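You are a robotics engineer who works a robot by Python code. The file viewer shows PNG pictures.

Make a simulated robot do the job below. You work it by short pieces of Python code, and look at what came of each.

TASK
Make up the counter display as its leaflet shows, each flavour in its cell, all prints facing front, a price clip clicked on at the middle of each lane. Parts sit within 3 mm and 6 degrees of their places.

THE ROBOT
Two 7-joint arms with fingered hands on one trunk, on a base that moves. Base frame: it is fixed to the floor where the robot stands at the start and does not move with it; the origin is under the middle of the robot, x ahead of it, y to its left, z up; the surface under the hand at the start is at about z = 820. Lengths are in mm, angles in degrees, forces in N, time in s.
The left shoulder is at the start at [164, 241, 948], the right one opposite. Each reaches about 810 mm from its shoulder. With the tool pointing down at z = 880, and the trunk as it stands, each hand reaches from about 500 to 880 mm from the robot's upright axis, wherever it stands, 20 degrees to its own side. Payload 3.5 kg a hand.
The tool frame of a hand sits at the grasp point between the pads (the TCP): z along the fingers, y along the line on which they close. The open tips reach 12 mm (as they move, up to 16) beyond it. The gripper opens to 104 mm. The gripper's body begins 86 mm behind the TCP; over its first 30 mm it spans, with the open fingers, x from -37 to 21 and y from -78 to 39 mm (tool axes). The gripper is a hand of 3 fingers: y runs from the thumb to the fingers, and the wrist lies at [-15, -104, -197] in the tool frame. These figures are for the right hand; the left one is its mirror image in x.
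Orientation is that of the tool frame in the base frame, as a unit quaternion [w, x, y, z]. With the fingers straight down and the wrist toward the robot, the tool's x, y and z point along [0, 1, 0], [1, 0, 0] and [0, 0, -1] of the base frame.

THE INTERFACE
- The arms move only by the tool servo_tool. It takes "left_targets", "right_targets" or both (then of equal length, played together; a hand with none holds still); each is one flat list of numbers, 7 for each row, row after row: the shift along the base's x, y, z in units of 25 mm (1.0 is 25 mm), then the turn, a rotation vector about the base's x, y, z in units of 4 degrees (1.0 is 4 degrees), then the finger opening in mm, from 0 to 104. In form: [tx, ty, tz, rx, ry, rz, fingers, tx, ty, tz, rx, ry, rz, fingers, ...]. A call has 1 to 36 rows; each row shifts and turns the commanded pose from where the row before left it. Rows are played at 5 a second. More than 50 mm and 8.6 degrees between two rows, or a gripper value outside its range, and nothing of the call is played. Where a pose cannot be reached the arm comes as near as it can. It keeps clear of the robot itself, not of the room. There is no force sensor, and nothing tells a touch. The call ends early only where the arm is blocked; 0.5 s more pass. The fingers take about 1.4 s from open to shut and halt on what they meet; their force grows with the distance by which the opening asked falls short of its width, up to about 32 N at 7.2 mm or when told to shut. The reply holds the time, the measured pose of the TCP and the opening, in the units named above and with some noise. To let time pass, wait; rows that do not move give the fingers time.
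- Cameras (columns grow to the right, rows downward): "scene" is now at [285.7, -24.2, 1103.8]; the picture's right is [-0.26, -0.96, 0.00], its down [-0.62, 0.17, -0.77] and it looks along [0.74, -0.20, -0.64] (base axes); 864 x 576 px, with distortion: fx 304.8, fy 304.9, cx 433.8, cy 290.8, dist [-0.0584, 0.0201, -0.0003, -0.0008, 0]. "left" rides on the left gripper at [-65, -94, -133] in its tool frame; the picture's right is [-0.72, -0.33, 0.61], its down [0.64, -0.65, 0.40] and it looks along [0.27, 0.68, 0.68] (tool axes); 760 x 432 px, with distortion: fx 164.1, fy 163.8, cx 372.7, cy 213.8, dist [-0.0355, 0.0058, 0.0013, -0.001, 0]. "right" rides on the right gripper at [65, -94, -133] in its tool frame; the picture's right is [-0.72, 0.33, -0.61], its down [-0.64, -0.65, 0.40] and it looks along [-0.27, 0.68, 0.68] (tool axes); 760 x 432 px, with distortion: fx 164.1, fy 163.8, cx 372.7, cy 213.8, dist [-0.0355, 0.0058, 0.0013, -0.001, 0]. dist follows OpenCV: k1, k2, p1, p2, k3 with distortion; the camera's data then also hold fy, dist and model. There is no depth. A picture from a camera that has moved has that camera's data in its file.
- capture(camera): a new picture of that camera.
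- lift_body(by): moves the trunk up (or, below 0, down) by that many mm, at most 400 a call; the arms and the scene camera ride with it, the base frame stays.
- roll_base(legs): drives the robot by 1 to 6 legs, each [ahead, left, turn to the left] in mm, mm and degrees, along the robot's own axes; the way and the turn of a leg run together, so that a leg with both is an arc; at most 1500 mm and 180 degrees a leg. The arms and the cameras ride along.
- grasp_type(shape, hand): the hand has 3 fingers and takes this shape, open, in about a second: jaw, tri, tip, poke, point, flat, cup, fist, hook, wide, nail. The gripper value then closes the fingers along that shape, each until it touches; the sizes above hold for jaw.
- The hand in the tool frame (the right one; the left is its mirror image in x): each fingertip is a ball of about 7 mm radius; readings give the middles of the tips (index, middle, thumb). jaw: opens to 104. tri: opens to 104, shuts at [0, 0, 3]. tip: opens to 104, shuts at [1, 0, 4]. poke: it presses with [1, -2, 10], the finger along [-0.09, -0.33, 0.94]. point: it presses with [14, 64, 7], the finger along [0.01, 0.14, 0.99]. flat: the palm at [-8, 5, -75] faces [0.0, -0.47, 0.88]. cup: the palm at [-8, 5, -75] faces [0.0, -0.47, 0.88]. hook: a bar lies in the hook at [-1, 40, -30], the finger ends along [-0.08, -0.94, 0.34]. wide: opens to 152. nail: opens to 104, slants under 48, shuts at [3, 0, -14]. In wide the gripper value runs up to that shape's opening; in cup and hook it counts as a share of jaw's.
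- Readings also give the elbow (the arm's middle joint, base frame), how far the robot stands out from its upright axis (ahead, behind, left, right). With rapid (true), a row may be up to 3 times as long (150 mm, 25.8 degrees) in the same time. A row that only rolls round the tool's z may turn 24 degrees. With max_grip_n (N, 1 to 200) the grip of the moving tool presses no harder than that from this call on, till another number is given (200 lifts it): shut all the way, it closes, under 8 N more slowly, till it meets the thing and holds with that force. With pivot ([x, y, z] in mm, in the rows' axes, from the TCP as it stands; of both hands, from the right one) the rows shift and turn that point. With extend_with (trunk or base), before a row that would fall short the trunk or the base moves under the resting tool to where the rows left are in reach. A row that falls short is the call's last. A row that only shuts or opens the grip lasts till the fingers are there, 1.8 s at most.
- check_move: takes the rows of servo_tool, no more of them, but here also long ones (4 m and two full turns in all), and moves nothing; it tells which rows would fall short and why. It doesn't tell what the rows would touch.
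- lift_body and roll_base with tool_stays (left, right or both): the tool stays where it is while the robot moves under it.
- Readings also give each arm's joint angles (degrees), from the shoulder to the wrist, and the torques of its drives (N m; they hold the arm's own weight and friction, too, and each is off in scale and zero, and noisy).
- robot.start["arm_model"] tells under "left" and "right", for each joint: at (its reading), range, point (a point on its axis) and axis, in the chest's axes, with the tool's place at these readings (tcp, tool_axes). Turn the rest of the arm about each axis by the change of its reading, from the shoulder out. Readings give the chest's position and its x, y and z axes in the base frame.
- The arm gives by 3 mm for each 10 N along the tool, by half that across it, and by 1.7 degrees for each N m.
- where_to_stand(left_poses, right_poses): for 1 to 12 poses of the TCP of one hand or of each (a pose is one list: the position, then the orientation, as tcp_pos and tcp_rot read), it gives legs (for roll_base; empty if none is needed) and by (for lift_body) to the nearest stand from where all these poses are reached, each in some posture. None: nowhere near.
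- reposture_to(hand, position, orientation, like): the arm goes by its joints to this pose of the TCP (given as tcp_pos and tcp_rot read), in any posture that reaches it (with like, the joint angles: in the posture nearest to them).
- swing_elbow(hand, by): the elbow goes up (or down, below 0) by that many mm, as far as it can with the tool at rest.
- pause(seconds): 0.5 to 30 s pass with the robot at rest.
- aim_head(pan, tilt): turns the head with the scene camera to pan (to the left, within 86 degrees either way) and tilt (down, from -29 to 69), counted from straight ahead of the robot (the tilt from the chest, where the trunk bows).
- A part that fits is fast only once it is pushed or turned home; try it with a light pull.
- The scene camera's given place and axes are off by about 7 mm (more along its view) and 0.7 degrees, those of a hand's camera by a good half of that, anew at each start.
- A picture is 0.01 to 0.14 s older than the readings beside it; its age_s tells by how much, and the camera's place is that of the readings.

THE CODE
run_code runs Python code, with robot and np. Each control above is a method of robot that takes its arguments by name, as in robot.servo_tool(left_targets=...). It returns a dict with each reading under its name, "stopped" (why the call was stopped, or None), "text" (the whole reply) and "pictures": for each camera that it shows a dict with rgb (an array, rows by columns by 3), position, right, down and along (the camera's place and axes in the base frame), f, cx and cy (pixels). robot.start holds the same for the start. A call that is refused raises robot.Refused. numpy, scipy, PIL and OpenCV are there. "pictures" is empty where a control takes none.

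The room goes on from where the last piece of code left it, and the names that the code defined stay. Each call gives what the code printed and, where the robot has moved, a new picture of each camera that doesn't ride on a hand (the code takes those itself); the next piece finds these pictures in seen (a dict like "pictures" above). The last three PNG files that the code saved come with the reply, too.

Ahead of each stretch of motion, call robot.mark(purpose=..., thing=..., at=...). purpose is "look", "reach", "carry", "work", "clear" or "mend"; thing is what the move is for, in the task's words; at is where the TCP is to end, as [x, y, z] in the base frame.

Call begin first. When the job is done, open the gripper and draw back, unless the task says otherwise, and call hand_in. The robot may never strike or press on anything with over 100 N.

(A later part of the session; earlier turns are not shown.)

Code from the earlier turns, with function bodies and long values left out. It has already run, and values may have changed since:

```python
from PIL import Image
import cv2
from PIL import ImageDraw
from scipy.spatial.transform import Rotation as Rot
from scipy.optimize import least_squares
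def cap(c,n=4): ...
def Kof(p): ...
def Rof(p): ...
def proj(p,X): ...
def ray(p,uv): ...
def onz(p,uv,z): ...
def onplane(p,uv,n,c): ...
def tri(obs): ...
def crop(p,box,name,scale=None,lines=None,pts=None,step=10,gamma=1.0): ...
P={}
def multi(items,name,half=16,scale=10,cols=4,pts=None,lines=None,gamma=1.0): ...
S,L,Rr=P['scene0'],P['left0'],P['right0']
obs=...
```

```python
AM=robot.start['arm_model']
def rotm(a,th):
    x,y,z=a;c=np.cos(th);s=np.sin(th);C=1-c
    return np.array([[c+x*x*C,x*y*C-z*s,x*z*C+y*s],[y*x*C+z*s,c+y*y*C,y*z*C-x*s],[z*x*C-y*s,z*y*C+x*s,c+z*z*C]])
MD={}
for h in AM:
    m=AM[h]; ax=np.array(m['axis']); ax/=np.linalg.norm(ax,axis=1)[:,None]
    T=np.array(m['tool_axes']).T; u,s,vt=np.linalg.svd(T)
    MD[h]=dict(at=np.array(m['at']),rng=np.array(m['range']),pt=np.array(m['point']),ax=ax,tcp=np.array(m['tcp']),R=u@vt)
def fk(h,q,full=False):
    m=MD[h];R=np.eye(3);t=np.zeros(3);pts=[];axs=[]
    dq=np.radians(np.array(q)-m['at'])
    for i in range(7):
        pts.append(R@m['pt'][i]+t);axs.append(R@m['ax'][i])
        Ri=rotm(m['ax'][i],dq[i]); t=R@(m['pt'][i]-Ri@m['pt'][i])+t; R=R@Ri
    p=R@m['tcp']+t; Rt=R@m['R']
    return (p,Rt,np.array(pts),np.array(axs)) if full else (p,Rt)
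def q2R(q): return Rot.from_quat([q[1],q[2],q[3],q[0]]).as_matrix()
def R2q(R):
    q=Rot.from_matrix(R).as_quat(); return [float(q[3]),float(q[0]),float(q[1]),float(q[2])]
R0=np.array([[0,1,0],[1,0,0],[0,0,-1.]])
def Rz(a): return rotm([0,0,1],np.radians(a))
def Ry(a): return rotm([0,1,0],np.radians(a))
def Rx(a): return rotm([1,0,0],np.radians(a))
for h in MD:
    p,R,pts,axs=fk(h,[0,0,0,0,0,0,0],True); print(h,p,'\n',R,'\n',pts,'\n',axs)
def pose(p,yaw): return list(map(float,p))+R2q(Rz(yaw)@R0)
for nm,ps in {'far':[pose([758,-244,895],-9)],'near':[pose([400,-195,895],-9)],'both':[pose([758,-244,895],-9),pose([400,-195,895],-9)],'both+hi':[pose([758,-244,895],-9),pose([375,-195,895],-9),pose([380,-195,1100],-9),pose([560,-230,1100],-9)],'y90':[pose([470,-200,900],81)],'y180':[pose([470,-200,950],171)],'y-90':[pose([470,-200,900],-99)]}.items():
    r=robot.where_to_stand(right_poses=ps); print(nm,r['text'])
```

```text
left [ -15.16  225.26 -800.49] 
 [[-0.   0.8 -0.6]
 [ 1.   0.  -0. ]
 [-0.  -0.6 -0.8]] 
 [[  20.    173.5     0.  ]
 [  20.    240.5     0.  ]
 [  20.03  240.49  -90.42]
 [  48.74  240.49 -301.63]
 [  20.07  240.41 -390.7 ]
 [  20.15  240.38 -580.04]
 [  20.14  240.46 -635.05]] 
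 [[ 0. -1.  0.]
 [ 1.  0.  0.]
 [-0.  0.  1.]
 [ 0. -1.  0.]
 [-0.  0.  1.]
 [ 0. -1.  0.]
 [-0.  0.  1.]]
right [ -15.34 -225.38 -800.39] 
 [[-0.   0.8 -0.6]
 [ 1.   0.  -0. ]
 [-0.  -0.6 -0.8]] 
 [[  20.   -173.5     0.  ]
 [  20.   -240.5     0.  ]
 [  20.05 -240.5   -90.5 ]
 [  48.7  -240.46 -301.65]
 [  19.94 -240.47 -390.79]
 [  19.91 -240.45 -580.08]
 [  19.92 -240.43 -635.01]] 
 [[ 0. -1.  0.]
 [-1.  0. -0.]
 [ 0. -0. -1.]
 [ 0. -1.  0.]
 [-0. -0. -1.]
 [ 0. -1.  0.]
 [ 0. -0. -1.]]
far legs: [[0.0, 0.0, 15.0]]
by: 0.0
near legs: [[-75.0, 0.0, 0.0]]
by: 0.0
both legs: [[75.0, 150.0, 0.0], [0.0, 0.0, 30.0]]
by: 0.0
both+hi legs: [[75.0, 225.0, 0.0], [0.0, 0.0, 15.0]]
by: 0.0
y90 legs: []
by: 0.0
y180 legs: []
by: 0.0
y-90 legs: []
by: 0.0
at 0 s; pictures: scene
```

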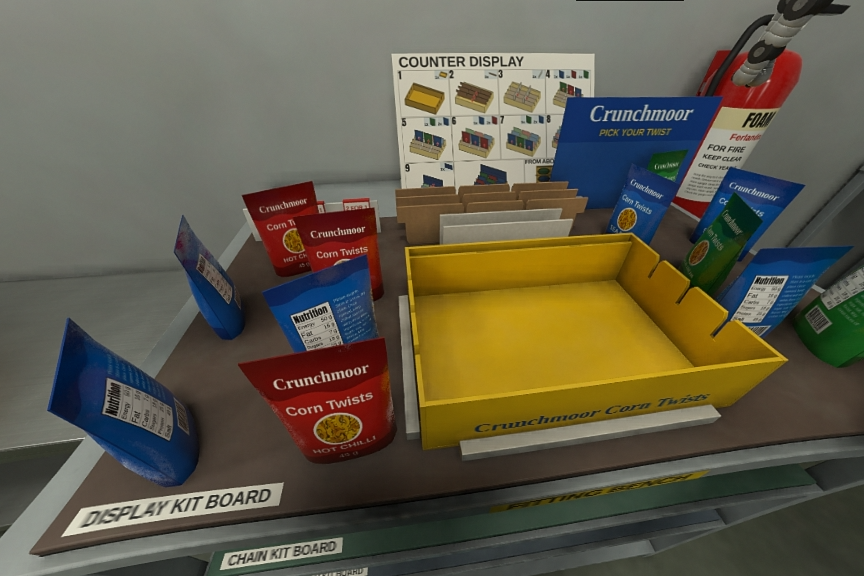

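```python
import warnings; warnings.filterwarnings('ignore')
RNG=MD['right']['rng']
SG={'left':1,'right':-1}
RT0={h:fk(h,[0]*7)[1] for h in MD}
WT={h:RT0[h].T@(np.array([20,SG[h]*240.5,-580.05])-fk(h,[0]*7)[0]) for h in MD}
print(WT)
e0=np.array([28.7,0,-301.64]); f0=np.array([-28.7,0,-278.42])
q4s=np.linspace(12,150,1000)
wl=np.array([np.linalg.norm(e0+rotm([0,-1,0],np.radians(a))@f0) for a in q4s])
def wrap(a): return (a+180)%360-180
def ikall(h,p,R,chest,n=120):
    cp,cR=chest; s=SG[h]
    Rc=cR.T@R; pc=cR.T@(np.array(p,float)-cp)
    W=pc+Rc@WT[h]-np.array([20,s*240.5,0]); d=np.linalg.norm(W)
    if d>wl[0] or d<wl[-1]: return np.zeros((0,7)),np.zeros((0,3))
    q4=np.interp(-d,-wl,q4s); R4=rotm([0,-1,0],np.radians(q4)); w=e0+R4@f0
    a=w/d;b=W/d;v=np.cross(a,b);sn=np.linalg.norm(v)
    Ra=rotm(v/sn,np.arctan2(sn,a@b))
    psi=np.linspace(0,2*np.pi,n,endpoint=False)
    R3=Rot.from_rotvec(psi[:,None]*b)*Rot.from_matrix(Ra)
    E=R3.as_euler('YXZ',degrees=True)
    Rw=(R3*Rot.from_matrix(R4)).inv()*Rot.from_matrix(Rc@RT0[h].T)
    F=Rw.as_euler('ZYZ',degrees=True)
    el=(R3.apply(e0)+np.array([20,s*240.5,0]))@cR.T+cp
    out=[]
    for E_ in (E,np.c_[E[:,0]+180,180-E[:,1],E[:,2]+180]):
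        for F_ in (F,np.c_[F[:,0]+180,-F[:,1],F[:,2]+180]):
            out.append(wrap(np.c_[-E_[:,0],s*E_[:,1],s*E_[:,2],np.full(n,q4),s*F_[:,0],-F_[:,1],s*F_[:,2]]))
    return np.vstack(out),np.vstack([el]*4)
def margin(Q): return np.minimum(Q-RNG[:,0],RNG[:,1]-Q).min(-1)
def best(h,p,R,chest,elz=930):
    Q,el=ikall(h,p,R,chest)
    if len(Q)==0: return -99,None,None
    m=margin(Q)-np.maximum(0,elz-el[:,2]); i=np.argmax(m); return m[i],Q[i],el[i]
def chest_of(r): return np.array(r['chest position']),np.array(r['chest axes']).T
C0=chest_of(robot.start)
Q,el=ikall('right',robot.start['right_tcp_pos'],q2R(robot.start['right_tcp_rot']),C0,720)
i=np.argmin(np.abs(Q-robot.start['right_joint angles']).max(1)); print(Q[i],el[i])
Q,el=ikall('left',robot.start['left_tcp_pos'],q2R(robot.start['left_tcp_rot']),C0,720)
i=np.argmin(np.abs(Q-robot.start['left_joint angles']).max(1)); print(Q[i],el[i])
def mkchest(x,z,tilt,base=(0,0,0)):
    Rb=Rz(base[2]); return Rb@np.array([x,0,z])+np.array([base[0],base[1],0]),Rb@Ry(tilt)
def show(h,chest,z,yaw,xs=range(300,901,50),ys=range(300,-651,-75),pitch=0):
    print('z',z,'yaw',yaw,'  ys',list(ys))
    for x in list(xs)[::-1]:
        print(x,' '.join('%4d'%best(h,[x,y,z],Rz(yaw)@Ry(pitch)@R0,chest)[0] for y in ys))
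for ch in [C0,mkchest(0,1000,0),mkchest(0,1200,0),mkchest(0,1350,0)]:
    print(ch[0]); show('right',ch,900,0); show('right',ch,1100,0)
```

```text
-115.05   54.01] [ 366.32  315.23 1161.7 ]
[146.7   0.5 955.9]
z 900 yaw 0   ys [300, 225, 150, 75, 0, -75, -150, -225, -300, -375, -450, -525, -600]
900  -99  -99  -99  -99  -99  -99  -99  -99  -99  -99  -99  -99  -99
850  -99  -99  -99  -99  -99  -99  -99  -99  -99  -99  -99  -99  -99
800  -99  -99  -99  -99  -99   24   37   41   42   32  -99  -99  -99
750  -99  -99  -99  -99   22   36   38   38   40   41   41  -99  -99
700  -99  -99  -99   14   30   34   35   36   37   38   39   39  -99
650  -99  -99    3   20   31   31   32   34   34   35   37   38   37
600  -99  -15    7   23   28   29   30   29   31   37   43   44   42
550  -99   -8    9   24   25   25   20   18   20   26   36   45   44
500  -99   -5   10   22   22   17   11    8   11   17   27   41   42
450  -28   -5    9   20   20    9    2    0    2    9   20   34   38
400  -25   -6    7   17   14    3   -4  -99   -4    3   14   28   32
350  -25   -7    5   15   10   -1  -99  -99  -99   -1   10   24   26
300  -26   -9    1   11    8   -4  -99  -99  -99   -4    8   14   19
z 1100 yaw 0   ys [300, 225, 150, 75, 0, -75, -150, -225, -300, -375, -450, -525, -600]
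900  -99  -99  -99  -99  -99  -99  -99  -99  -99  -99  -99  -99  -99
850  -99  -99  -99  -99  -99  -99  -99  -99  -99  -99  -99  -99  -99
800  -99  -99  -99  -99  -99  -99  -99  -99  -99  -99  -99  -99  -99
750  -99  -99  -99  -99  -99  -99  -99  -99  -99  -99  -99  -99  -99
700  -99  -99  -99  -99  -99   19   20   19   19   19  -99  -99  -99
650  -99  -99  -99  -99   17   16   16   17   16   16   17  -99  -99
600  -99  -99  -99    9   14   13   14   13   13   18   20   17  -99
550  -99  -99  -99   11   11   10   11   10   18   22   23   23  -99
500  -99  -99    1    8    8    7    8   14   20   24   24   24   21
450  -99  -99    3    5    6    5    5   16   21   23   23   24   22
400  -99  -99    2    2    3    2    7   17   21   22   21   21   21
350  -99  -16    0    0    0    0    8   17   19   19   18   18   18
300  -99  -18   -4   -2   -1   -2    9   17   16   15   14   14   15
[   0.    0. 1000.]
z 900 yaw 0   ys [300, 225, 150, 75, 0, -75, -150, -225, -300, -375, -450, -525, -600]
900  -99  -99  -99  -99  -99  -99  -99  -99  -99  -99  -99  -99  -99
850  -99  -99  -99  -99  -99  -99  -99  -99  -99  -99  -99  -99  -99
800  -99  -99  -99  -99  -99  -99  -99  -99  -99  -99  -99  -99  -99
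750  -99  -99  -99  -99  -99  -99  -99  -99  -99  -99  -99  -99  -99
700  -99  -99  -99  -99  -99  -99  -99  -99  -99  -99  -99  -99  -99
650  -99  -99  -99  -99   10   29   41   50   51   44   21  -99  -99
600  -99  -99  -99    7   25   39   46   47   49   50   51   33  -99
550  -99  -99   -3   17   32   43   44   44   47   48   50   50   27
500  -99  -99    5   21   35   41   37   36   37   43   47   48   48
450  -99  -10    9   24   36   31   25   23   25   31   41   45   45
400  -99   -6   10   24   31   21   14   12   14   21   31   44   49
350  -30   -5    9   23   22   11    4    2    4   11   22   35   44
300  -26   -6    7   21   14    3   -4  -99   -4    3   14   29   38
z 1100 yaw 0   ys [300, 225, 150, 75, 0, -75, -150, -225, -300, -375, -450, -525, -600]
900  -99  -99  -99  -99  -99  -99  -99  -99  -99  -99  -99  -99  -99
850  -99  -99  -99  -99  -99  -99  -99  -99  -99  -99  -99  -99  -99
800  -99  -99  -99  -99  -99  -99  -99  -99  -99  -99  -99  -99  -99
750  -99  -99  -99  -99  -99  -99  -99  -99  -99  -99  -99  -99  -99
700  -99  -99  -99  -99  -99  -99  -99  -99  -99  -99  -99  -99  -99
650  -99  -99  -99  -99  -99  -99  -99  -99  -99  -99  -99  -99  -99
600  -99  -99  -99  -99  -99   18   33   36   36   19  -99  -99  -99
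550  -99  -99  -99  -99   18   32   35   35   34   34   33  -99  -99
500  -99  -99  -99    9   26   32   31   31   31   30   30   32  -99
450  -99  -99   -5   16   30   29   28   28   27   25   27   29   23
400  -99  -99    3   20   26   26   25   23   24   28   30   30   27
350  -99  -99    7   22   24   23   22   19   26   29   30   30   28
300  -99  -11    8   21   21   20   18   22   26   28   29   28   27
[   0.    0. 1200.]
z 900 yaw 0   ys [300, 225, 150, 75, 0, -75, -150, -225, -300, -375, -450, -525, -600]
900  -99  -99  -99  -99  -99  -99  -99  -99  -99  -99  -99  -99  -99
850  -99  -99  -99  -99  -99  -99  -99  -99  -99  -99  -99  -99  -99
800  -99  -99  -99  -99  -99  -99  -99  -99  -99  -99  -99  -99  -99
750  -99  -99  -99  -99  -99  -99  -99  -99  -99  -99  -99  -99  -99
700  -99  -99  -99  -99  -99  -99  -99  -99  -99  -99  -99  -99  -99
650  -99  -99  -99  -99    9   29   41   50   53   44   19  -99  -99
600  -99  -99  -99    7   25   39   50   58   62   66   55   32  -99
550  -99  -99   -4   17   32   45   50   49   51   57   67   58   26
500  -99  -99    5   21   35   43   38   36   38   43   53   67   53
450  -99  -10    8   24   36   32   26   24   26   32   41   55   68
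400  -99   -6   10   23   31   21   15   13   15   21   31   44   57
350  -31   -5    9   21   22   12    5    2    5   12   22   36   47
300  -26   -6    7   17   15    3   -3  -99   -3    3   15   29   40
z 1100 yaw 0   ys [300, 225, 150, 75, 0, -75, -150, -225, -300, -375, -450, -525, -600]
900  -99  -99  -99  -99  -99  -99  -99  -99  -99  -99  -99  -99  -99
850  -99  -99  -99  -99  -99  -99  -99  -99  -99  -99  -99  -99  -99
800  -99  -99  -99  -99  -99  -99  -99  -99  -99  -99  -99  -99  -99
750  -99  -99  -99  -99  -99  -99  -99  -99  -99  -99  -99  -99  -99
700  -99  -99  -99  -99  -99  -99  -99  -99  -99  -99  -99  -99  -99
650  -99  -99  -99  -99   10   29   41   50   51   44   21  -99  -99
600  -99  -99  -99    7   25   39   46   47   49   50   51   33  -99
550  -99  -99   -3   17   32   43   44   44   47   48   50   50   27
500  -99  -99    5   21   35   41   37   36   37   43   47   48   48
450  -99  -10    9   24   36   31   25   23   25   31   41   45   45
400  -99   -6   10   24   31   21   14   12   14   21   31   44   49
350  -30   -5    9   23   22   11    4    2    4   11   22   35   44
300  -26   -6    7   21   14    3   -4  -99   -4    3   14   29   38
[   0.    0. 1350.]
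z 900 yaw 0   ys [300, 225, 150, 75, 0, -75, -150, -225, -300, -375, -450, -525, -600]
900  -99  -99  -99  -99  -99  -99  -99  -99  -99  -99  -99  -99  -99
850  -99  -99  -99  -99  -99  -99  -99  -99  -99  -99  -99  -99  -99
800  -99  -99  -99  -99  -99  -99  -99  -99  -99  -99  -99  -99  -99
750  -99  -99  -99  -99  -99  -99  -99  -99  -99  -99  -99  -99  -99
700  -99  -99  -99  -99  -99  -99  -99  -99  -99  -99  -99  -99  -99
650  -99  -99  -99  -99  -99  -99  -99  -99  -99  -99  -99  -99  -99
600  -99  -99  -99  -99  -99   28   40   49   51   42  -99  -99  -99
550  -99  -99  -99    3   24   37   49   58   66   64   51   23  -99
500  -99  -99  -99   15   30   43   55   54   56   62   69   52  -99
450  -99  -99    2   20   34   46   44   42   44   50   59   67   43
400  -99  -99    6   22   36   40   34   32   34   40   49   63   58
350  -99  -10    9   24   32   31   25   23   25   31   41   54   58
300  -99   -7    9   22   29   24   18   16   18   24   34   47   58
z 1100 yaw 0   ys [300, 225, 150, 75, 0, -75, -150, -225, -300, -375, -450, -525, -600]
900  -99  -99  -99  -99  -99  -99  -99  -99  -99  -99  -99  -99  -99
850  -99  -99  -99  -99  -99  -99  -99  -99  -99  -99  -99  -99  -99
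800  -99  -99  -99  -99  -99  -99  -99  -99  -99  -99  -99  -99  -99
750  -99  -99  -99  -99  -99  -99  -99  -99  -99  -99  -99  -99  -99
700  -99  -99  -99  -99  -99  -99  -99   24   10  -99  -99  -99  -99
650  -99  -99  -99  -99   14   31   43   52   56   48   29  -99  -99
600  -99  -99  -99    9   27   40   51   55   59   62   59   38  -99
550  -99  -99   -1   18   33   45   48   47   49   54   64   61   33
500  -99  -99    6   22   36   41   35   33   35   41   50   64   57
450  -99   -9    9   24   36   29   23   21   23   29   39   52   65
400  -99   -6   10   23   28   18   12   10   12   18   28   42   53
350  -28   -5    9   21   19    9    1    0    1    8   19   33   44
300  -25   -7    6   17   12    0  -99  -99  -99    0   12   26   36
at 0 s; pictures: none, as the robot has not moved
```

```python
def rows_to(p0,Ra,p1,Rb,g,n=1):
    d=(np.array(p1,float)-p0)/25/n; w=Rot.from_matrix(Rb@Ra.T).as_rotvec(degrees=True)/4/n
    return [float(x) for x in np.r_[d,w,g]]*n
p0=np.array(robot.start['right_tcp_pos']);Ra=q2R(robot.start['right_tcp_rot'])
for tgt in [(758,-244,895),(758,-244,1000),(800,-244,1000),(740,-244,1100),(740,-244,1200),(700,-244,1300),(740,-244,1300),(680,-244,1500),(740,-244,1500),(400,-244,900),(450,-244,900)]:
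    r=robot.check_move(right_targets=rows_to(p0,Ra,tgt,R0,100)); print(tgt,r['text'].replace('\n',' | '))
```

```text
(758, -244, 895) every row is in reach | right fingertips at the last pose, as now bent (base frame): [[815.0, -237.0, 893.0], [816.0, -254.0, 892.0], [698.0, -243.0, 894.0]]
(758, -244, 1000) every row is in reach | right fingertips at the last pose, as now bent (base frame): [[815.0, -237.0, 998.0], [816.0, -254.0, 997.0], [698.0, -243.0, 999.0]]
(800, -244, 1000) right hand would fall short: row 1 (row 1: the arm is stretched; short by 5.0 mm and 0.0 degrees; no clear posture reaches the last pose from here; it does with the base 100.0 mm ahead and 0.0 to the left; it does with the tool turned by [0.0, -15.0, 0.0] degrees about the base axes; with extend_with the robot looks for a place from which the rows are in reach) | right fingertips at the last pose, as now bent (base frame): [[857.0, -237.0, 998.0], [858.0, -254.0, 997.0], [740.0, -243.0, 999.0]]
(740, -244, 1100) right hand would fall short: row 1 (row 1: the arm is stretched; short by 3.0 mm and 0.0 degrees; the last pose is in reach with the trunk moved by 50.0 mm; with extend_with the robot looks for a place from which the rows are in reach) | right fingertips at the last pose, as now bent (base frame): [[797.0, -237.0, 1098.0], [798.0, -254.0, 1097.0], [680.0, -243.0, 1099.0]]
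(740, -244, 1200) right hand would fall short: row 1 (row 1: the arm is stretched; short by 80.0 mm and 0.0 degrees; no clear posture reaches the last pose from here; it does with the base 100.0 mm ahead and 0.0 to the left and the trunk moved by 150.0; it does with the tool turned by [0.0, -30.0, 0.0] degrees about the base axes; with extend_with the robot looks for a place from which the rows are in reach) | right fingertips at the last pose, as now bent (base frame): [[797.0, -237.0, 1198.0], [798.0, -254.0, 1197.0], [680.0, -243.0, 1199.0]]
(700, -244, 1300) right hand would fall short: row 1 (row 1: joint 1 at its end (1 is at the shoulder); short by 128.0 mm and 0.0 degrees; the last pose is in reach with the trunk moved by 400.0 mm; with extend_with the robot looks for a place from which the rows are in reach) | right fingertips at the last pose, as now bent (base frame): [[757.0, -237.0, 1298.0], [758.0, -254.0, 1297.0], [640.0, -243.0, 1299.0]]
(740, -244, 1300) right hand would fall short: row 1 (row 1: the arm is stretched; short by 155.0 mm and 0.0 degrees; no clear posture reaches the last pose from here; it does with the base 100.0 mm ahead and 0.0 to the left and the trunk moved by 300.0; with extend_with the robot looks for a place from which the rows are in reach) | right fingertips at the last pose, as now bent (base frame): [[797.0, -237.0, 1298.0], [798.0, -254.0, 1297.0], [680.0, -243.0, 1299.0]]
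(680, -244, 1500) right hand would fall short: row 1 (row 1: joint 1, 6 at its end (1 is at the shoulder); short by 405.0 mm and 0.0 degrees; the last pose is in reach with the trunk moved by 600.0 mm; with extend_with the robot looks for a place from which the rows are in reach) | right fingertips at the last pose, as now bent (base frame): [[737.0, -237.0, 1498.0], [738.0, -254.0, 1497.0], [620.0, -243.0, 1499.0]]
(740, -244, 1500) right hand would fall short: row 1 (row 1: joint 1, 6 at its end (1 is at the shoulder); short by 368.0 mm and 0.0 degrees; no clear posture reaches the last pose from here; it does with the base 300.0 mm ahead and 0.0 to the left and the trunk moved by 300.0; with extend_with the robot looks for a place from which the rows are in reach) | right fingertips at the last pose, as now bent (base frame): [[797.0, -237.0, 1498.0], [798.0, -254.0, 1497.0], [680.0, -243.0, 1499.0]]
(400, -244, 900) right hand would fall short: row 1 (row 1: joint 4 at its end (1 is at the shoulder); short by 42.0 mm and 0.0 degrees; the last pose is in reach with the trunk moved by 250.0 mm; with extend_with the robot looks for a place from which the rows are in reach) | right fingertips at the last pose, as now bent (base frame): [[457.0, -237.0, 898.0], [458.0, -254.0, 897.0], [340.0, -243.0, 899.0]]
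(450, -244, 900) every row is in reach | right fingertips at the last pose, as now bent (base frame): [[507.0, -237.0, 898.0], [508.0, -254.0, 897.0], [390.0, -243.0, 899.0]]
at 0 s; pictures: scene
```

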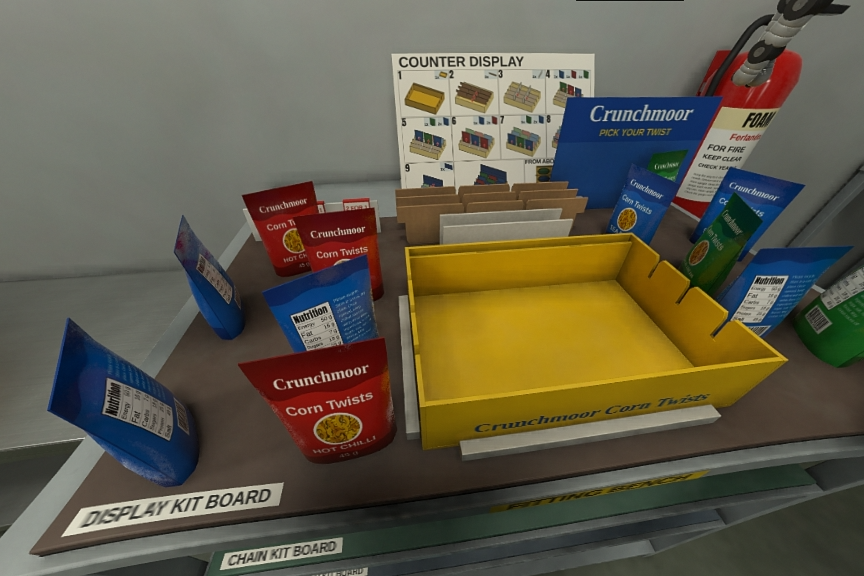

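```python
crop(S,(30,165,410,500),'a.png',scale=3,step=20)
crop(L,(370,160,620,390),'b.png',scale=4,step=10)
crop(S,(540,80,864,380),'c.png',scale=3,step=20)
```

```text
at 0 s; pictures: a.png, b.png, c.png
```

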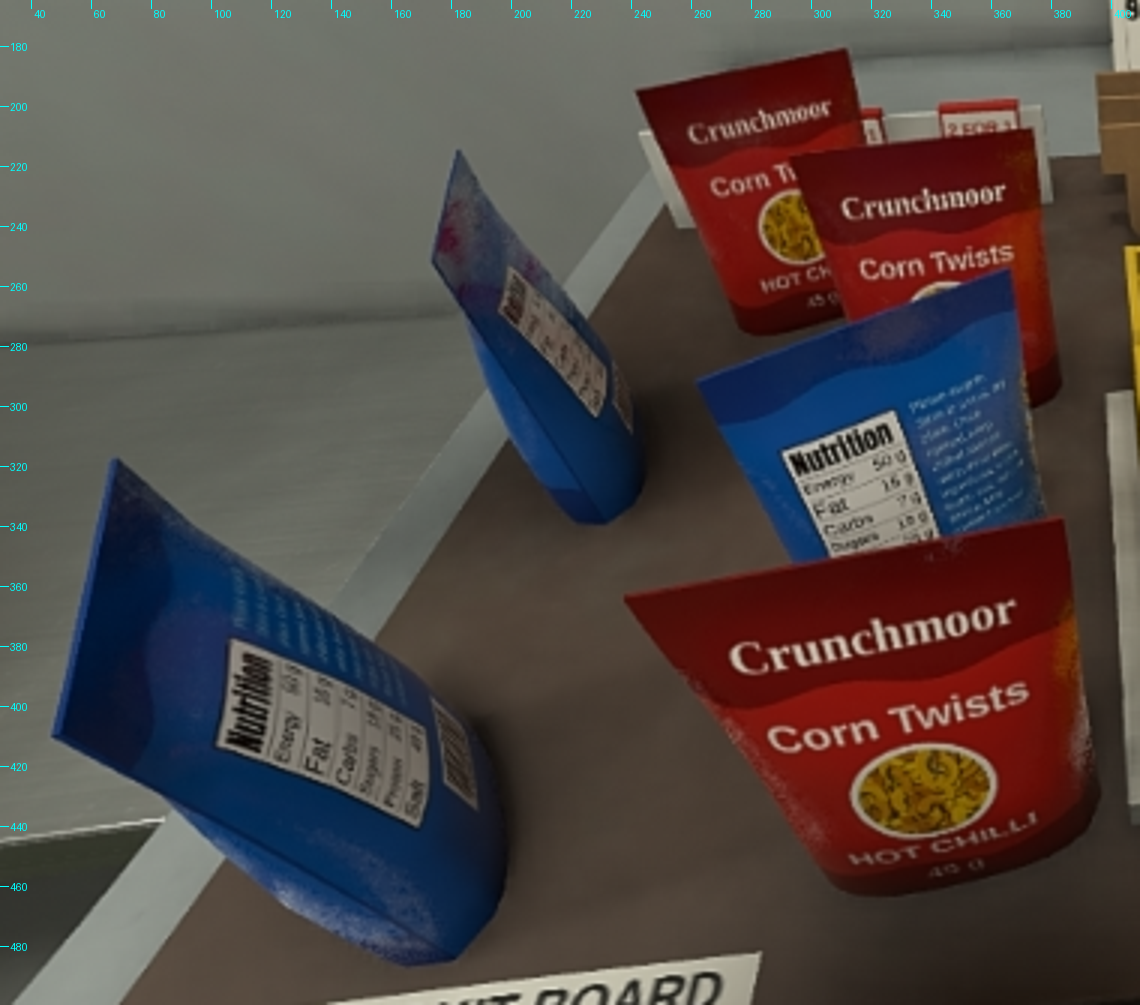

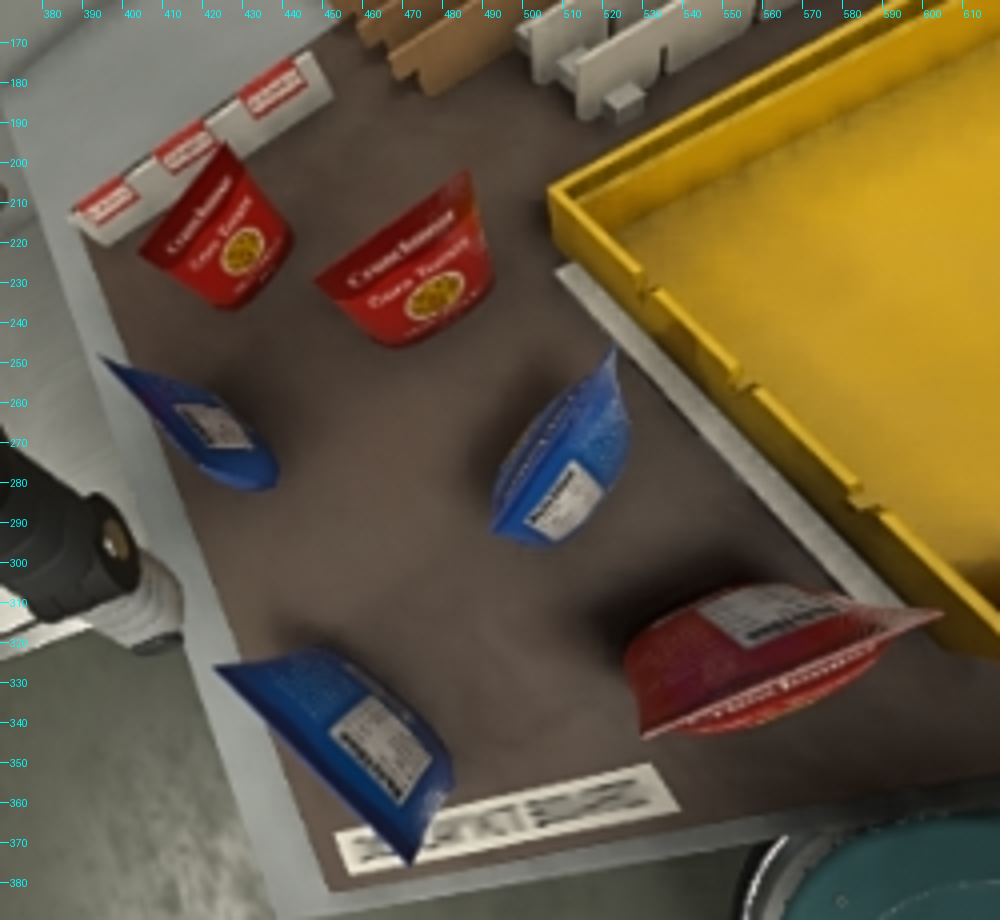

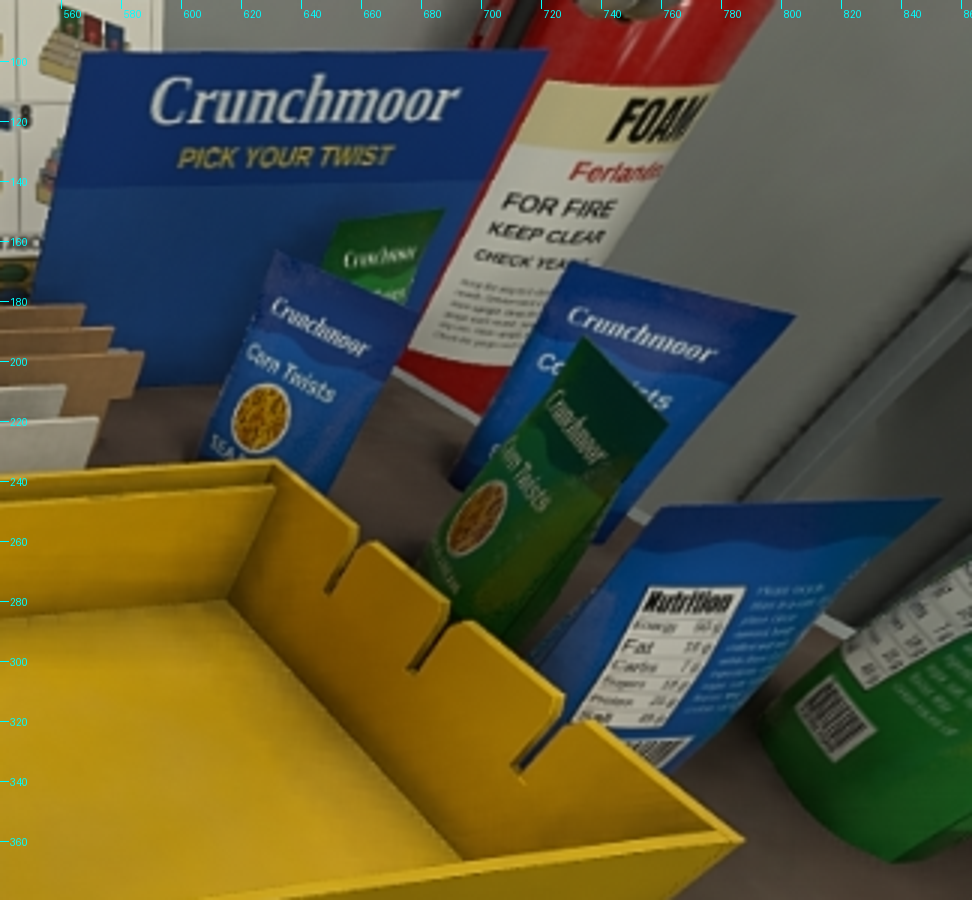

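```python
crop(Rr,(280,190,460,390),'a.png',scale=5,step=10,gamma=0.8)
crop(Rr,(0,0,300,190),'b.png',scale=5,step=10,gamma=0.8)
crop(L,(560,0,760,130),'c.png',scale=6,step=10,gamma=0.8)
```

```text
at 0 s; pictures: a.png, b.png, c.png
```

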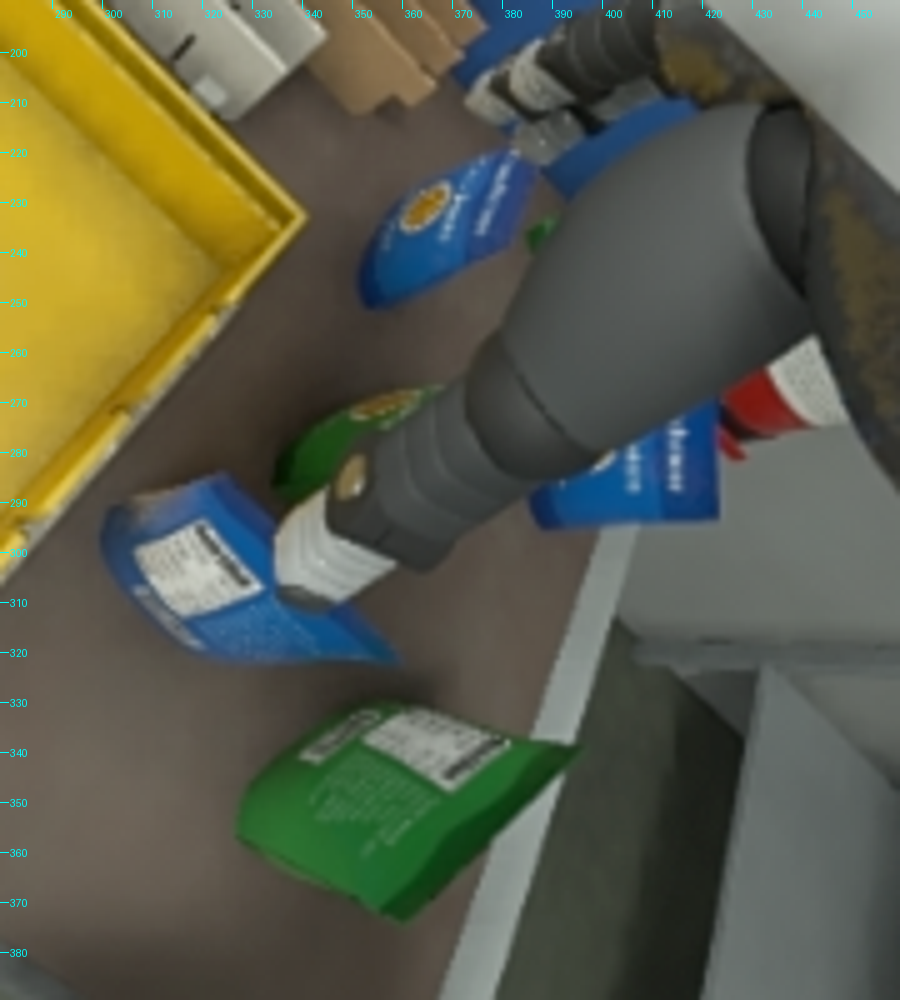

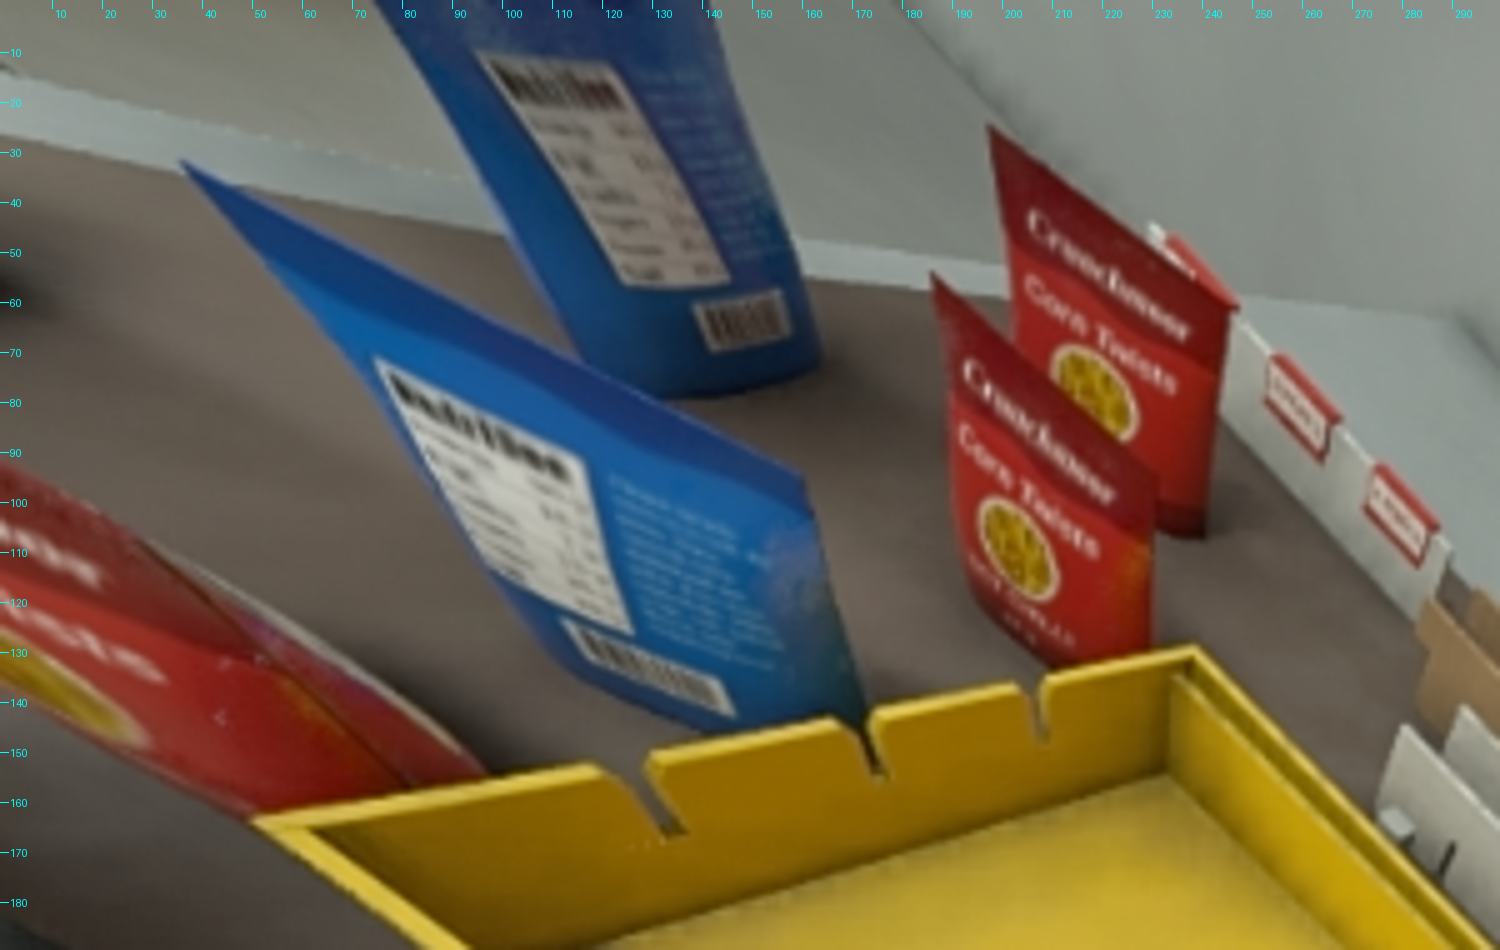

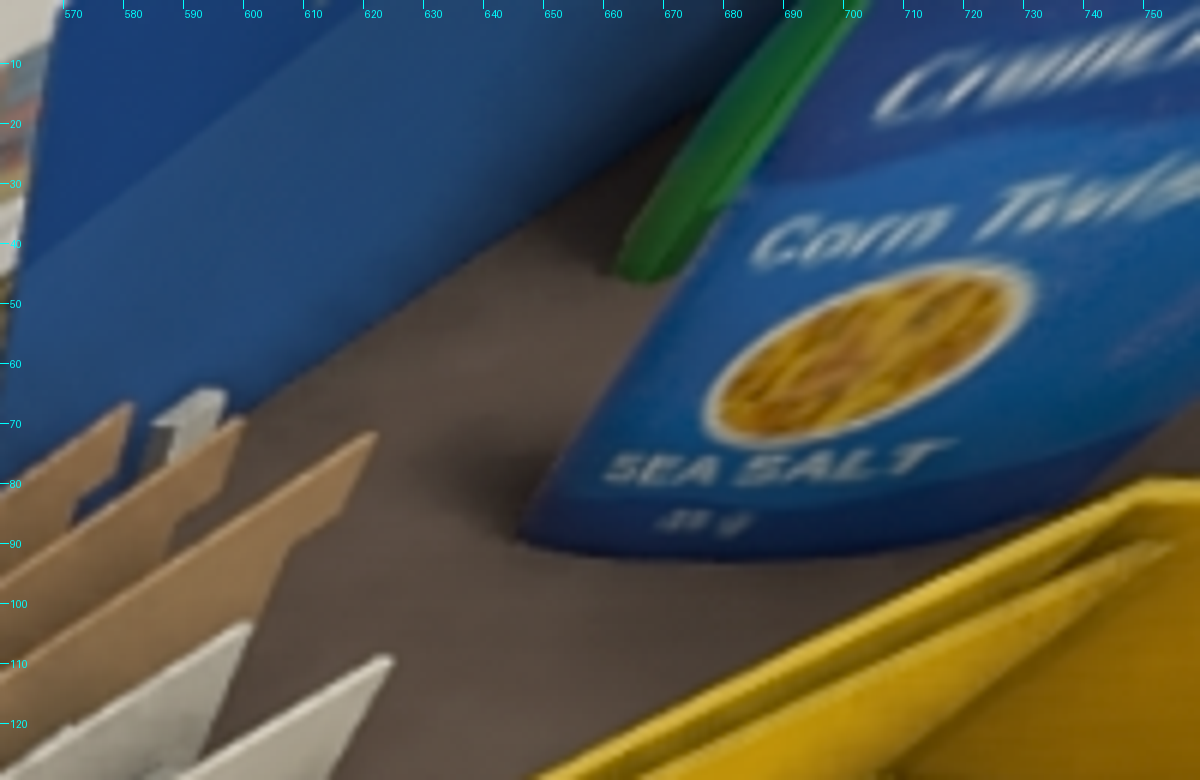

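```python
CAL={c:np.zeros(6) for c in ['scene','left','right']}
def corr(p,cal=None,extra=None):
    c=(CAL if cal is None else cal)[p['cam']]
    if extra is not None: c=c+extra
    R=Rof(p); q=dict(p); q['position']=p['position']+R.T@c[:3]
    R2=Rot.from_rotvec(np.radians(c[3:])).as_matrix().T@R
    q['right'],q['down'],q['along']=R2; return q
def fproj(p,X):
    c=(np.atleast_2d(X)-p['position'])@np.array([p['right'],p['down'],p['along']]).T
    x=c[:,0]/c[:,2];y=c[:,1]/c[:,2];r2=x*x+y*y;k1,k2,p1,p2,k3=p['dist'];g=1+k1*r2+k2*r2*r2
    return np.c_[p['f']*(x*g+2*p1*x*y+p2*(r2+2*x*x))+p['cx'],p['fy']*(y*g+p1*(r2+2*y*y)+2*p2*x*y)+p['cy']]
obs.update({
'B1a':[(S,(47,409.5)),(L,(472,376))],'B1b':[(S,(68,317)),(L,(422.5,326))],
'B2a':[(S,(173.3,251.5))],'B2b':[(S,(182.5,214)),(L,(394,248))],
'B3a':[(S,(261.5,291.3)),(L,(492,292.7)),(Rr,(35,31))],'B3b':[(S,(366.5,254)),(L,(522.7,245.5)),(Rr,(160,94))],
'R1a':[(S,(237.3,363.5)),(L,(529.3,344.3))],'R1b':[(S,(384.3,337)),(L,(606,312.5))],
'R2a':[(S,(292.5,216.5)),(L,(447.7,229.3)),(Rr,(185.5,53.2))],'R2b':[(S,(374,207)),(L,(486.3,201.7)),(Rr,(231,94))],
'R3a':[(S,(241.5,194.7)),(L,(404,222)),(Rr,(197,24))],'R3b':[(S,(312,180.3)),(L,(425.5,194.7)),(Rr,(246.5,61))],
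'B4a':[(S,(631,163))],'B4b':[(S,(679.5,183))],
'G1a':[(S,(652.7,153.7))],'G1b':[(S,(687.7,149))],
'B5a':[(S,(729.3,166.7))],'B5b':[(S,(805,184.7)),(Rr,(423.5,293.5))],
'G2a':[(S,(734.5,191.7))],'G2b':[(S,(762.3,220.7))],
'B6a':[(S,(760,248.3)),(Rr,(324,284.3))],'B6b':[(S,(854,245.5)),(Rr,(360.5,322))],
'G3a':[(Rr,(396.5,338.5))],'G3b':[(Rr,(360,374))],
'hTR':[(S,(722,96.3))],
'boardFL':[(S,(29,553.5)),(L,(452,382.3))],
'lab1':[(S,(283.3,482.3)),(L,(532.3,350))],
'tFRb':[(S,(730.5,405.5))],'tFLb':[(S,(422.3,449))],
})
grp={}
for k in obs:
    if k[0] in 'BRG' : grp[k]='pz'
    elif k in('tBL','tBR','tFR','tFL'): grp[k]='tz'
    elif k[0]=='d': grp[k]='dz'
    elif k[0]=='w': grp[k]='wz'
    elif k[:2]=='lf': grp[k]='lz'
    elif k[0]=='h': grp[k]='hz'
    elif k[:4]=='rail': grp[k]='rz'
    else: grp[k]='z0'
Z0=dict(pz=955,tz=910,dz=910,wz=910,lz=1088,hz=1036,rz=890,z0=825)
keys=list(obs); zk=list(Z0)
def unpack(x):
    cal={c:x[6*i:6*i+6] for i,c in enumerate(['scene','left','right'])}
    z=dict(zip(zk,x[18:18+len(zk)])); xy=x[18+len(zk):].reshape(-1,2)
    return cal,z,{k:np.r_[xy[i],z[grp[k]]] for i,k in enumerate(keys)}
SIG={'scene':np.array([4,4,7,.5,.5,.5]),'left':np.array([2.5,2.5,4,.3,.3,.3]),'right':np.array([2.5,2.5,4,.3,.3,.3])}
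def res(x):
    cal,z,X=unpack(x); cs={id(p):corr(p,cal) for p in (S,L,Rr)}; r=[]
    for k in keys:
        for p,uv in obs[k]: r.append((fproj(cs[id(p)],X[k])[0]-uv)/.5)
    for c in cal: r.append(cal[c]/SIG[c])
    r.append((X['tBL']+X['tFR']-X['tBR']-X['tFL'])[:2]/.3)
    a=X['tBL']-X['tBR'];b=X['tBL']-X['tFL'];r.append([a@b/np.linalg.norm(a)/.3])
    r.append((X['tFR']-X['tFRb'])[:2]/.5);r.append((X['tFL']-X['tFLb'])[:2]/.5)
    return np.concatenate(r)
x0=np.r_[np.zeros(18),[Z0[k] for k in zk],np.concatenate([onz(obs[k][0][0],obs[k][0][1],Z0[grp[k]])[0,:2] for k in keys])]
s=least_squares(res,x0,loss='soft_l1'); cal,z,X=unpack(s.x); print(cal,z,np.sqrt(np.mean(s.fun**2)))
for k in keys: print(k,X[k],[np.round(fproj(corr(p,cal),X[k])[0]-uv,1).tolist() for p,uv in obs[k]])
```

```text
{'scene': array([-1.53,  6.38, -9.88, -0.26, -0.4 ,  0.01]), 'left': array([ 1.37, -1.82,  6.53, -0.36, -0.07,  0.24]), 'right': array([ 0.51, -0.86, -8.34,  0.04, -0.08,  0.13])} {'pz': np.float64(959.591091534271), 'tz': np.float64(908.8471547862345), 'dz': np.float64(903.735651389759), 'wz': np.float64(904.0331580485266), 'lz': np.float64(1086.5689077242184), 'hz': np.float64(1033.237187914101), 'rz': np.float64(897.8962647511285), 'z0': np.float64(835.9690763126266)} 0.5138914380281977
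tBL [587.77 -66.33 908.85] [[0.3, 0.3], [-0.0, -0.3], [-0.0, 0.3]]
tBR [ 545.64 -363.08  908.85] [[0.0, -0.1], [-0.0, -0.0], [0.1, 0.1]]
tFR [ 339.65 -334.03  908.85] [[0.0, 0.1], [0.2, -0.3]]
tFL [381.86 -37.28 908.85] [[0.1, 0.1], [-0.2, -0.6], [-0.2, -0.7]]
lfTL [ 998.09 -129.1  1086.57] [[-0.3, -0.0], [0.3, -0.0], [0.2, 0.0]]
lfTR [ 937.91 -540.31 1086.57] [[0.0, 0.1], [0.0, -0.1]]
d1L [714.04 -76.47 903.74] [[-0.1, -0.1], [0.1, -0.4], [-0.3, -0.0]]
d1R [ 669.12 -387.51  903.74] [[0.0, 0.1], [-0.2, 0.0], [0.1, 0.5]]
d2L [748.25 -81.25 903.74] [[-0.2, -0.0], [0.5, 0.1], [0.3, -0.4]]
d2R [ 704.8  -392.4   903.74] [[-0.4, 0.0], [0.2, 0.0], [0.2, 0.2]]
d3L [783.62 -86.16 903.74] [[-0.2, -0.1], [0.3, 0.1], [0.2, -0.0]]
d3R [ 739.92 -397.28  903.74] [[-0.2, 0.0], [0.1, 0.1], [0.4, 0.1]]
w1L [ 634.38 -127.91  904.03] [[-0.1, -0.1], [0.3, 0.1], [0.1, -0.3]]
w1R [ 607.34 -315.08  904.03] [[-0.1, 0.1], [-0.1, 0.0], [0.1, 0.6]]
w2L [ 669.99 -133.05  904.03] [[-0.2, 0.1], [0.3, -0.2], [0.1, -0.2]]
w2R [ 642.57 -319.86  904.03] [[-0.1, -0.1], [-0.0, -0.2], [-0.3, 0.3]]
hTL [ 775.1  -380.32 1033.24] [[-0.1, -0.1], [-0.1, 0.2]]
rail R [763.47 -51.26 897.9 ] [[-0.2, -0.1], [-0.1, 0.2]]
rail L [793.48 161.54 897.9 ] [[0.2, 0.1], [0.2, -0.3]]
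B1a [401.83 156.08 959.59] [[0.1, -0.0], [-0.3, 0.4]]
B1b [481.6  191.35 959.59] [[0.0, -0.1], [-0.0, 0.1]]
B2a [557.79 151.39 959.59] [[0.0, 0.0]]
B2b [642.4  171.38 959.59] [[0.1, 0.2], [-0.3, 0.1]]
B3a [474.68  61.63 959.59] [[0.0, 0.3], [-0.2, -0.3], [-0.0, 0.2]]
B3b [505.6  -19.92 959.59] [[-0.4, -0.7], [0.4, -0.1], [-0.1, 0.3]]
R1a [407.87  65.47 959.59] [[-0.3, -0.1], [0.7, -0.5]]
R1b [405.9  -22.09 959.59] [[0.3, 0.1], [-0.4, 0.2]]
R2a [599.84  49.62 959.59] [[0.1, -0.2], [-0.1, 0.1], [-0.2, 0.1]]
R2b [597.8  -37.13 959.59] [[0.1, -0.1], [-0.1, 0.0], [-0.1, 0.0]]
R3a [680.94 117.43 959.59] [[0.0, 0.1], [-0.3, 0.7], [0.1, 0.3]]
R3b [704.65  33.81 959.59] [[0.1, 0.0], [0.0, -0.4], [-0.2, -0.3]]
B4a [ 655.08 -436.07  959.59] [[-0.0, 0.0]]
B4b [ 569.73 -439.1   959.59] [[-0.0, 0.0]]
G1a [ 688.07 -511.21  959.59] [[-0.0, 0.0]]
G1b [ 697.33 -598.55  959.59] [[-0.0, -0.0]]
B5a [ 604.93 -575.87  959.59] [[-0.0, 0.0]]
B5b [ 521.14 -597.49  959.59] [[0.1, -0.0], [-0.0, -0.2]]
G2a [ 528.23 -483.76  959.59] [[-0.0, 0.0]]
G2b [ 460.04 -432.27  959.59] [[-0.0, 0.0]]
B6a [ 419.69 -370.37  959.59] [[0.1, 0.2], [0.1, -0.4]]
B6b [ 400.75 -456.77  959.59] [[0.0, -0.1], [-0.1, 0.0]]
G3a [ 408.02 -541.65  959.59] [[-0.0, -0.0]]
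G3b [ 342.25 -485.65  959.59] [[-0.0, -0.0]]
hTR [ 730.28 -662.2  1033.24] [[-0.0, -0.0]]
boardFL [386.6  238.96 835.97] [[-0.2, -0.4], [0.7, 0.7]]
lab1 [385.18  76.45 835.97] [[0.2, -0.0], [-0.4, 0.3]]
tFRb [ 339.63 -334.11  835.97] [[-0.1, 0.1]]
tFLb [382.38 -37.22 835.97] [[0.1, 0.3]]
at 0 s; pictures: none, as the robot has not moved
```

```python
CAL.update(cal); X0=X
TY=-8.08; TC=np.r_[(X['tBL']+X['tFR'])[:2]/2,0]
def T2B(p): return np.array(p,float)@Rz(TY).T+TC
def B2T(p): return (np.array(p,float)-TC)@Rz(TY)
for k in keys: print(k,B2T(X[k]),end=' ; ')
print('robot',B2T([0,0,0]))
Sc,Lc,Rc=corr(S),corr(L),corr(Rr)
for h in [150,200,250,300,350]:
    a=onz(Lc,[(555,380),(562,367),(590,360),(640,359),(700,385),(755,417)],h); b=onz(Rc,[(5,301),(70,292),(130,305),(150,335),(140,380),(95,428)],h)
    print(h,np.linalg.norm(a[:,:2],axis=1),np.linalg.norm(b[:,:2],axis=1))
print(B2T(onz(Sc,[(500,509),(700,472),(300,545)],820)), B2T(onz(Lc,[(439,389),(600,362)],820)))
st=robot.start
def tips(r,h): return np.array(r[h+'_fingertips'])@q2R(r[h+'_tcp_rot']).T+r[h+'_tcp_pos']
def ballv(p,Xs,box,name,rad=7,scale=12,gamma=.7):
    ls=[]
    for c in Xs:
        d=c-p['position'];d/=np.linalg.norm(d);a=np.cross(d,[0,0,1.]);a/=np.linalg.norm(a);b=np.cross(d,a)
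        ls.append([c+rad*(a*np.cos(t)+b*np.sin(t)) for t in np.linspace(0,2*np.pi,17)])
    crop(p,box,name,scale=scale,lines=ls,gamma=gamma)
ballv(Lc,tips(st,'left'),(320,175,430,335),'a.png',scale=7)
ballv(Rc,tips(st,'right'),(320,175,430,335),'b.png',scale=7)
a=Image.open('a.png');b=Image.open('b.png');im=Image.new('RGB',(a.size[0]*2,a.size[1]));im.paste(a,(0,0));im.paste(b,(a.size[0],0));im.save('a.png')
ballv(Sc,tips(st,'right'),(720,0,864,100),'b.png',scale=7)
```

```text
tBL [104.02 149.96 908.85] ; tBR [ 104.01 -149.76  908.85] ; tFR [-104.02 -149.96  908.85] ; tFL [-103.93  149.78  908.85] ; lfTL [ 519.08  145.49 1086.57] ; lfTR [ 517.3  -270.1  1086.57] ; d1L [230.46 157.67 903.74] ; d1R [ 229.7  -156.6   903.74] ; d2L [265.   157.75 903.74] ; d2R [ 265.71 -156.43  903.74] ; d3L [300.71 157.86 903.74] ; d3R [ 301.17 -156.32  903.74] ; w1L [158.82  95.54 904.03] ; w1R [158.36 -93.57 904.03] ; w2L [194.8   95.46 904.03] ; w2R [193.91 -93.35 904.03] ; hTL [ 333.62 -134.58 1033.24] ; rail R [275.86 189.58 897.9 ] ; rail L [275.66 404.48 897.9 ] ; B1a [-111.34  344.02  959.59] ; B1b [-37.32 390.16 959.59] ; B2a [ 43.74 361.31 959.59] ; B2b [124.69 392.99 959.59] ; B3a [-25.94 260.75 959.59] ; B3b [ 16.14 184.36 959.59] ; R1a [-92.62 255.17 959.59] ; R1b [-82.27 168.2  959.59] ; R2a [ 99.67 266.46 959.59] ; R2b [109.84 180.29 959.59] ; R3a [170.44 345.   959.59] ; R3b [205.66 265.54 959.59] ; B4a [ 222.63 -206.64  959.59] ; B4b [ 138.55 -221.64  959.59] ; G1a [ 265.85 -276.41  959.59] ; G1b [ 287.29 -361.57  959.59] ; B5a [ 192.62 -352.11  959.59] ; B5b [ 112.7  -385.29  959.59] ; G2a [ 103.74 -271.7   959.59] ; G2b [  28.99 -230.3   959.59] ; B6a [ -19.66 -174.68  959.59] ; B6b [ -26.27 -262.89  959.59] ; G3a [  -7.14 -345.9   959.59] ; G3b [ -80.13 -299.71  959.59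] ; hTR [ 328.86 -419.96 1033.24] ; boardFL [-138.06  423.94  835.97] ; lab1 [-116.63  262.85  835.97] ; tFRb [-104.02 -150.03  835.97] ; tFLb [-103.42  149.91  835.97] ; robot [-487.24  133.02    0.  ]
150 [229.38 229.06 212.67 231.93 227.69 222.28] [248.17 242.22 224.95 221.97 233.42 226.7 ]
200 [237.19 238.37 222.56 236.02 226.39 217.05] [236.62 237.68 231.33 232.39 240.7  229.  ]
250 [245.3  247.75 232.55 240.92 226.54 213.64] [227.06 234.86 238.35 242.81 248.41 232.51]
300 [253.67 257.17 242.6  246.57 228.14 212.13] [219.77 233.84 245.97 253.23 256.51 237.16]
350 [262.28 266.64 252.73 252.93 231.16 212.56] [214.98 234.64 254.13 263.66 264.97 242.9 ]
[[-151.29   92.86  820.  ]
 [-149.13  -87.67  820.  ]
 [-155.96  246.88  820.  ]] [[-146.38  464.79  820.  ]
 [-147.11  189.86  820.  ]]
at 0 s; pictures: a.png, b.png
```

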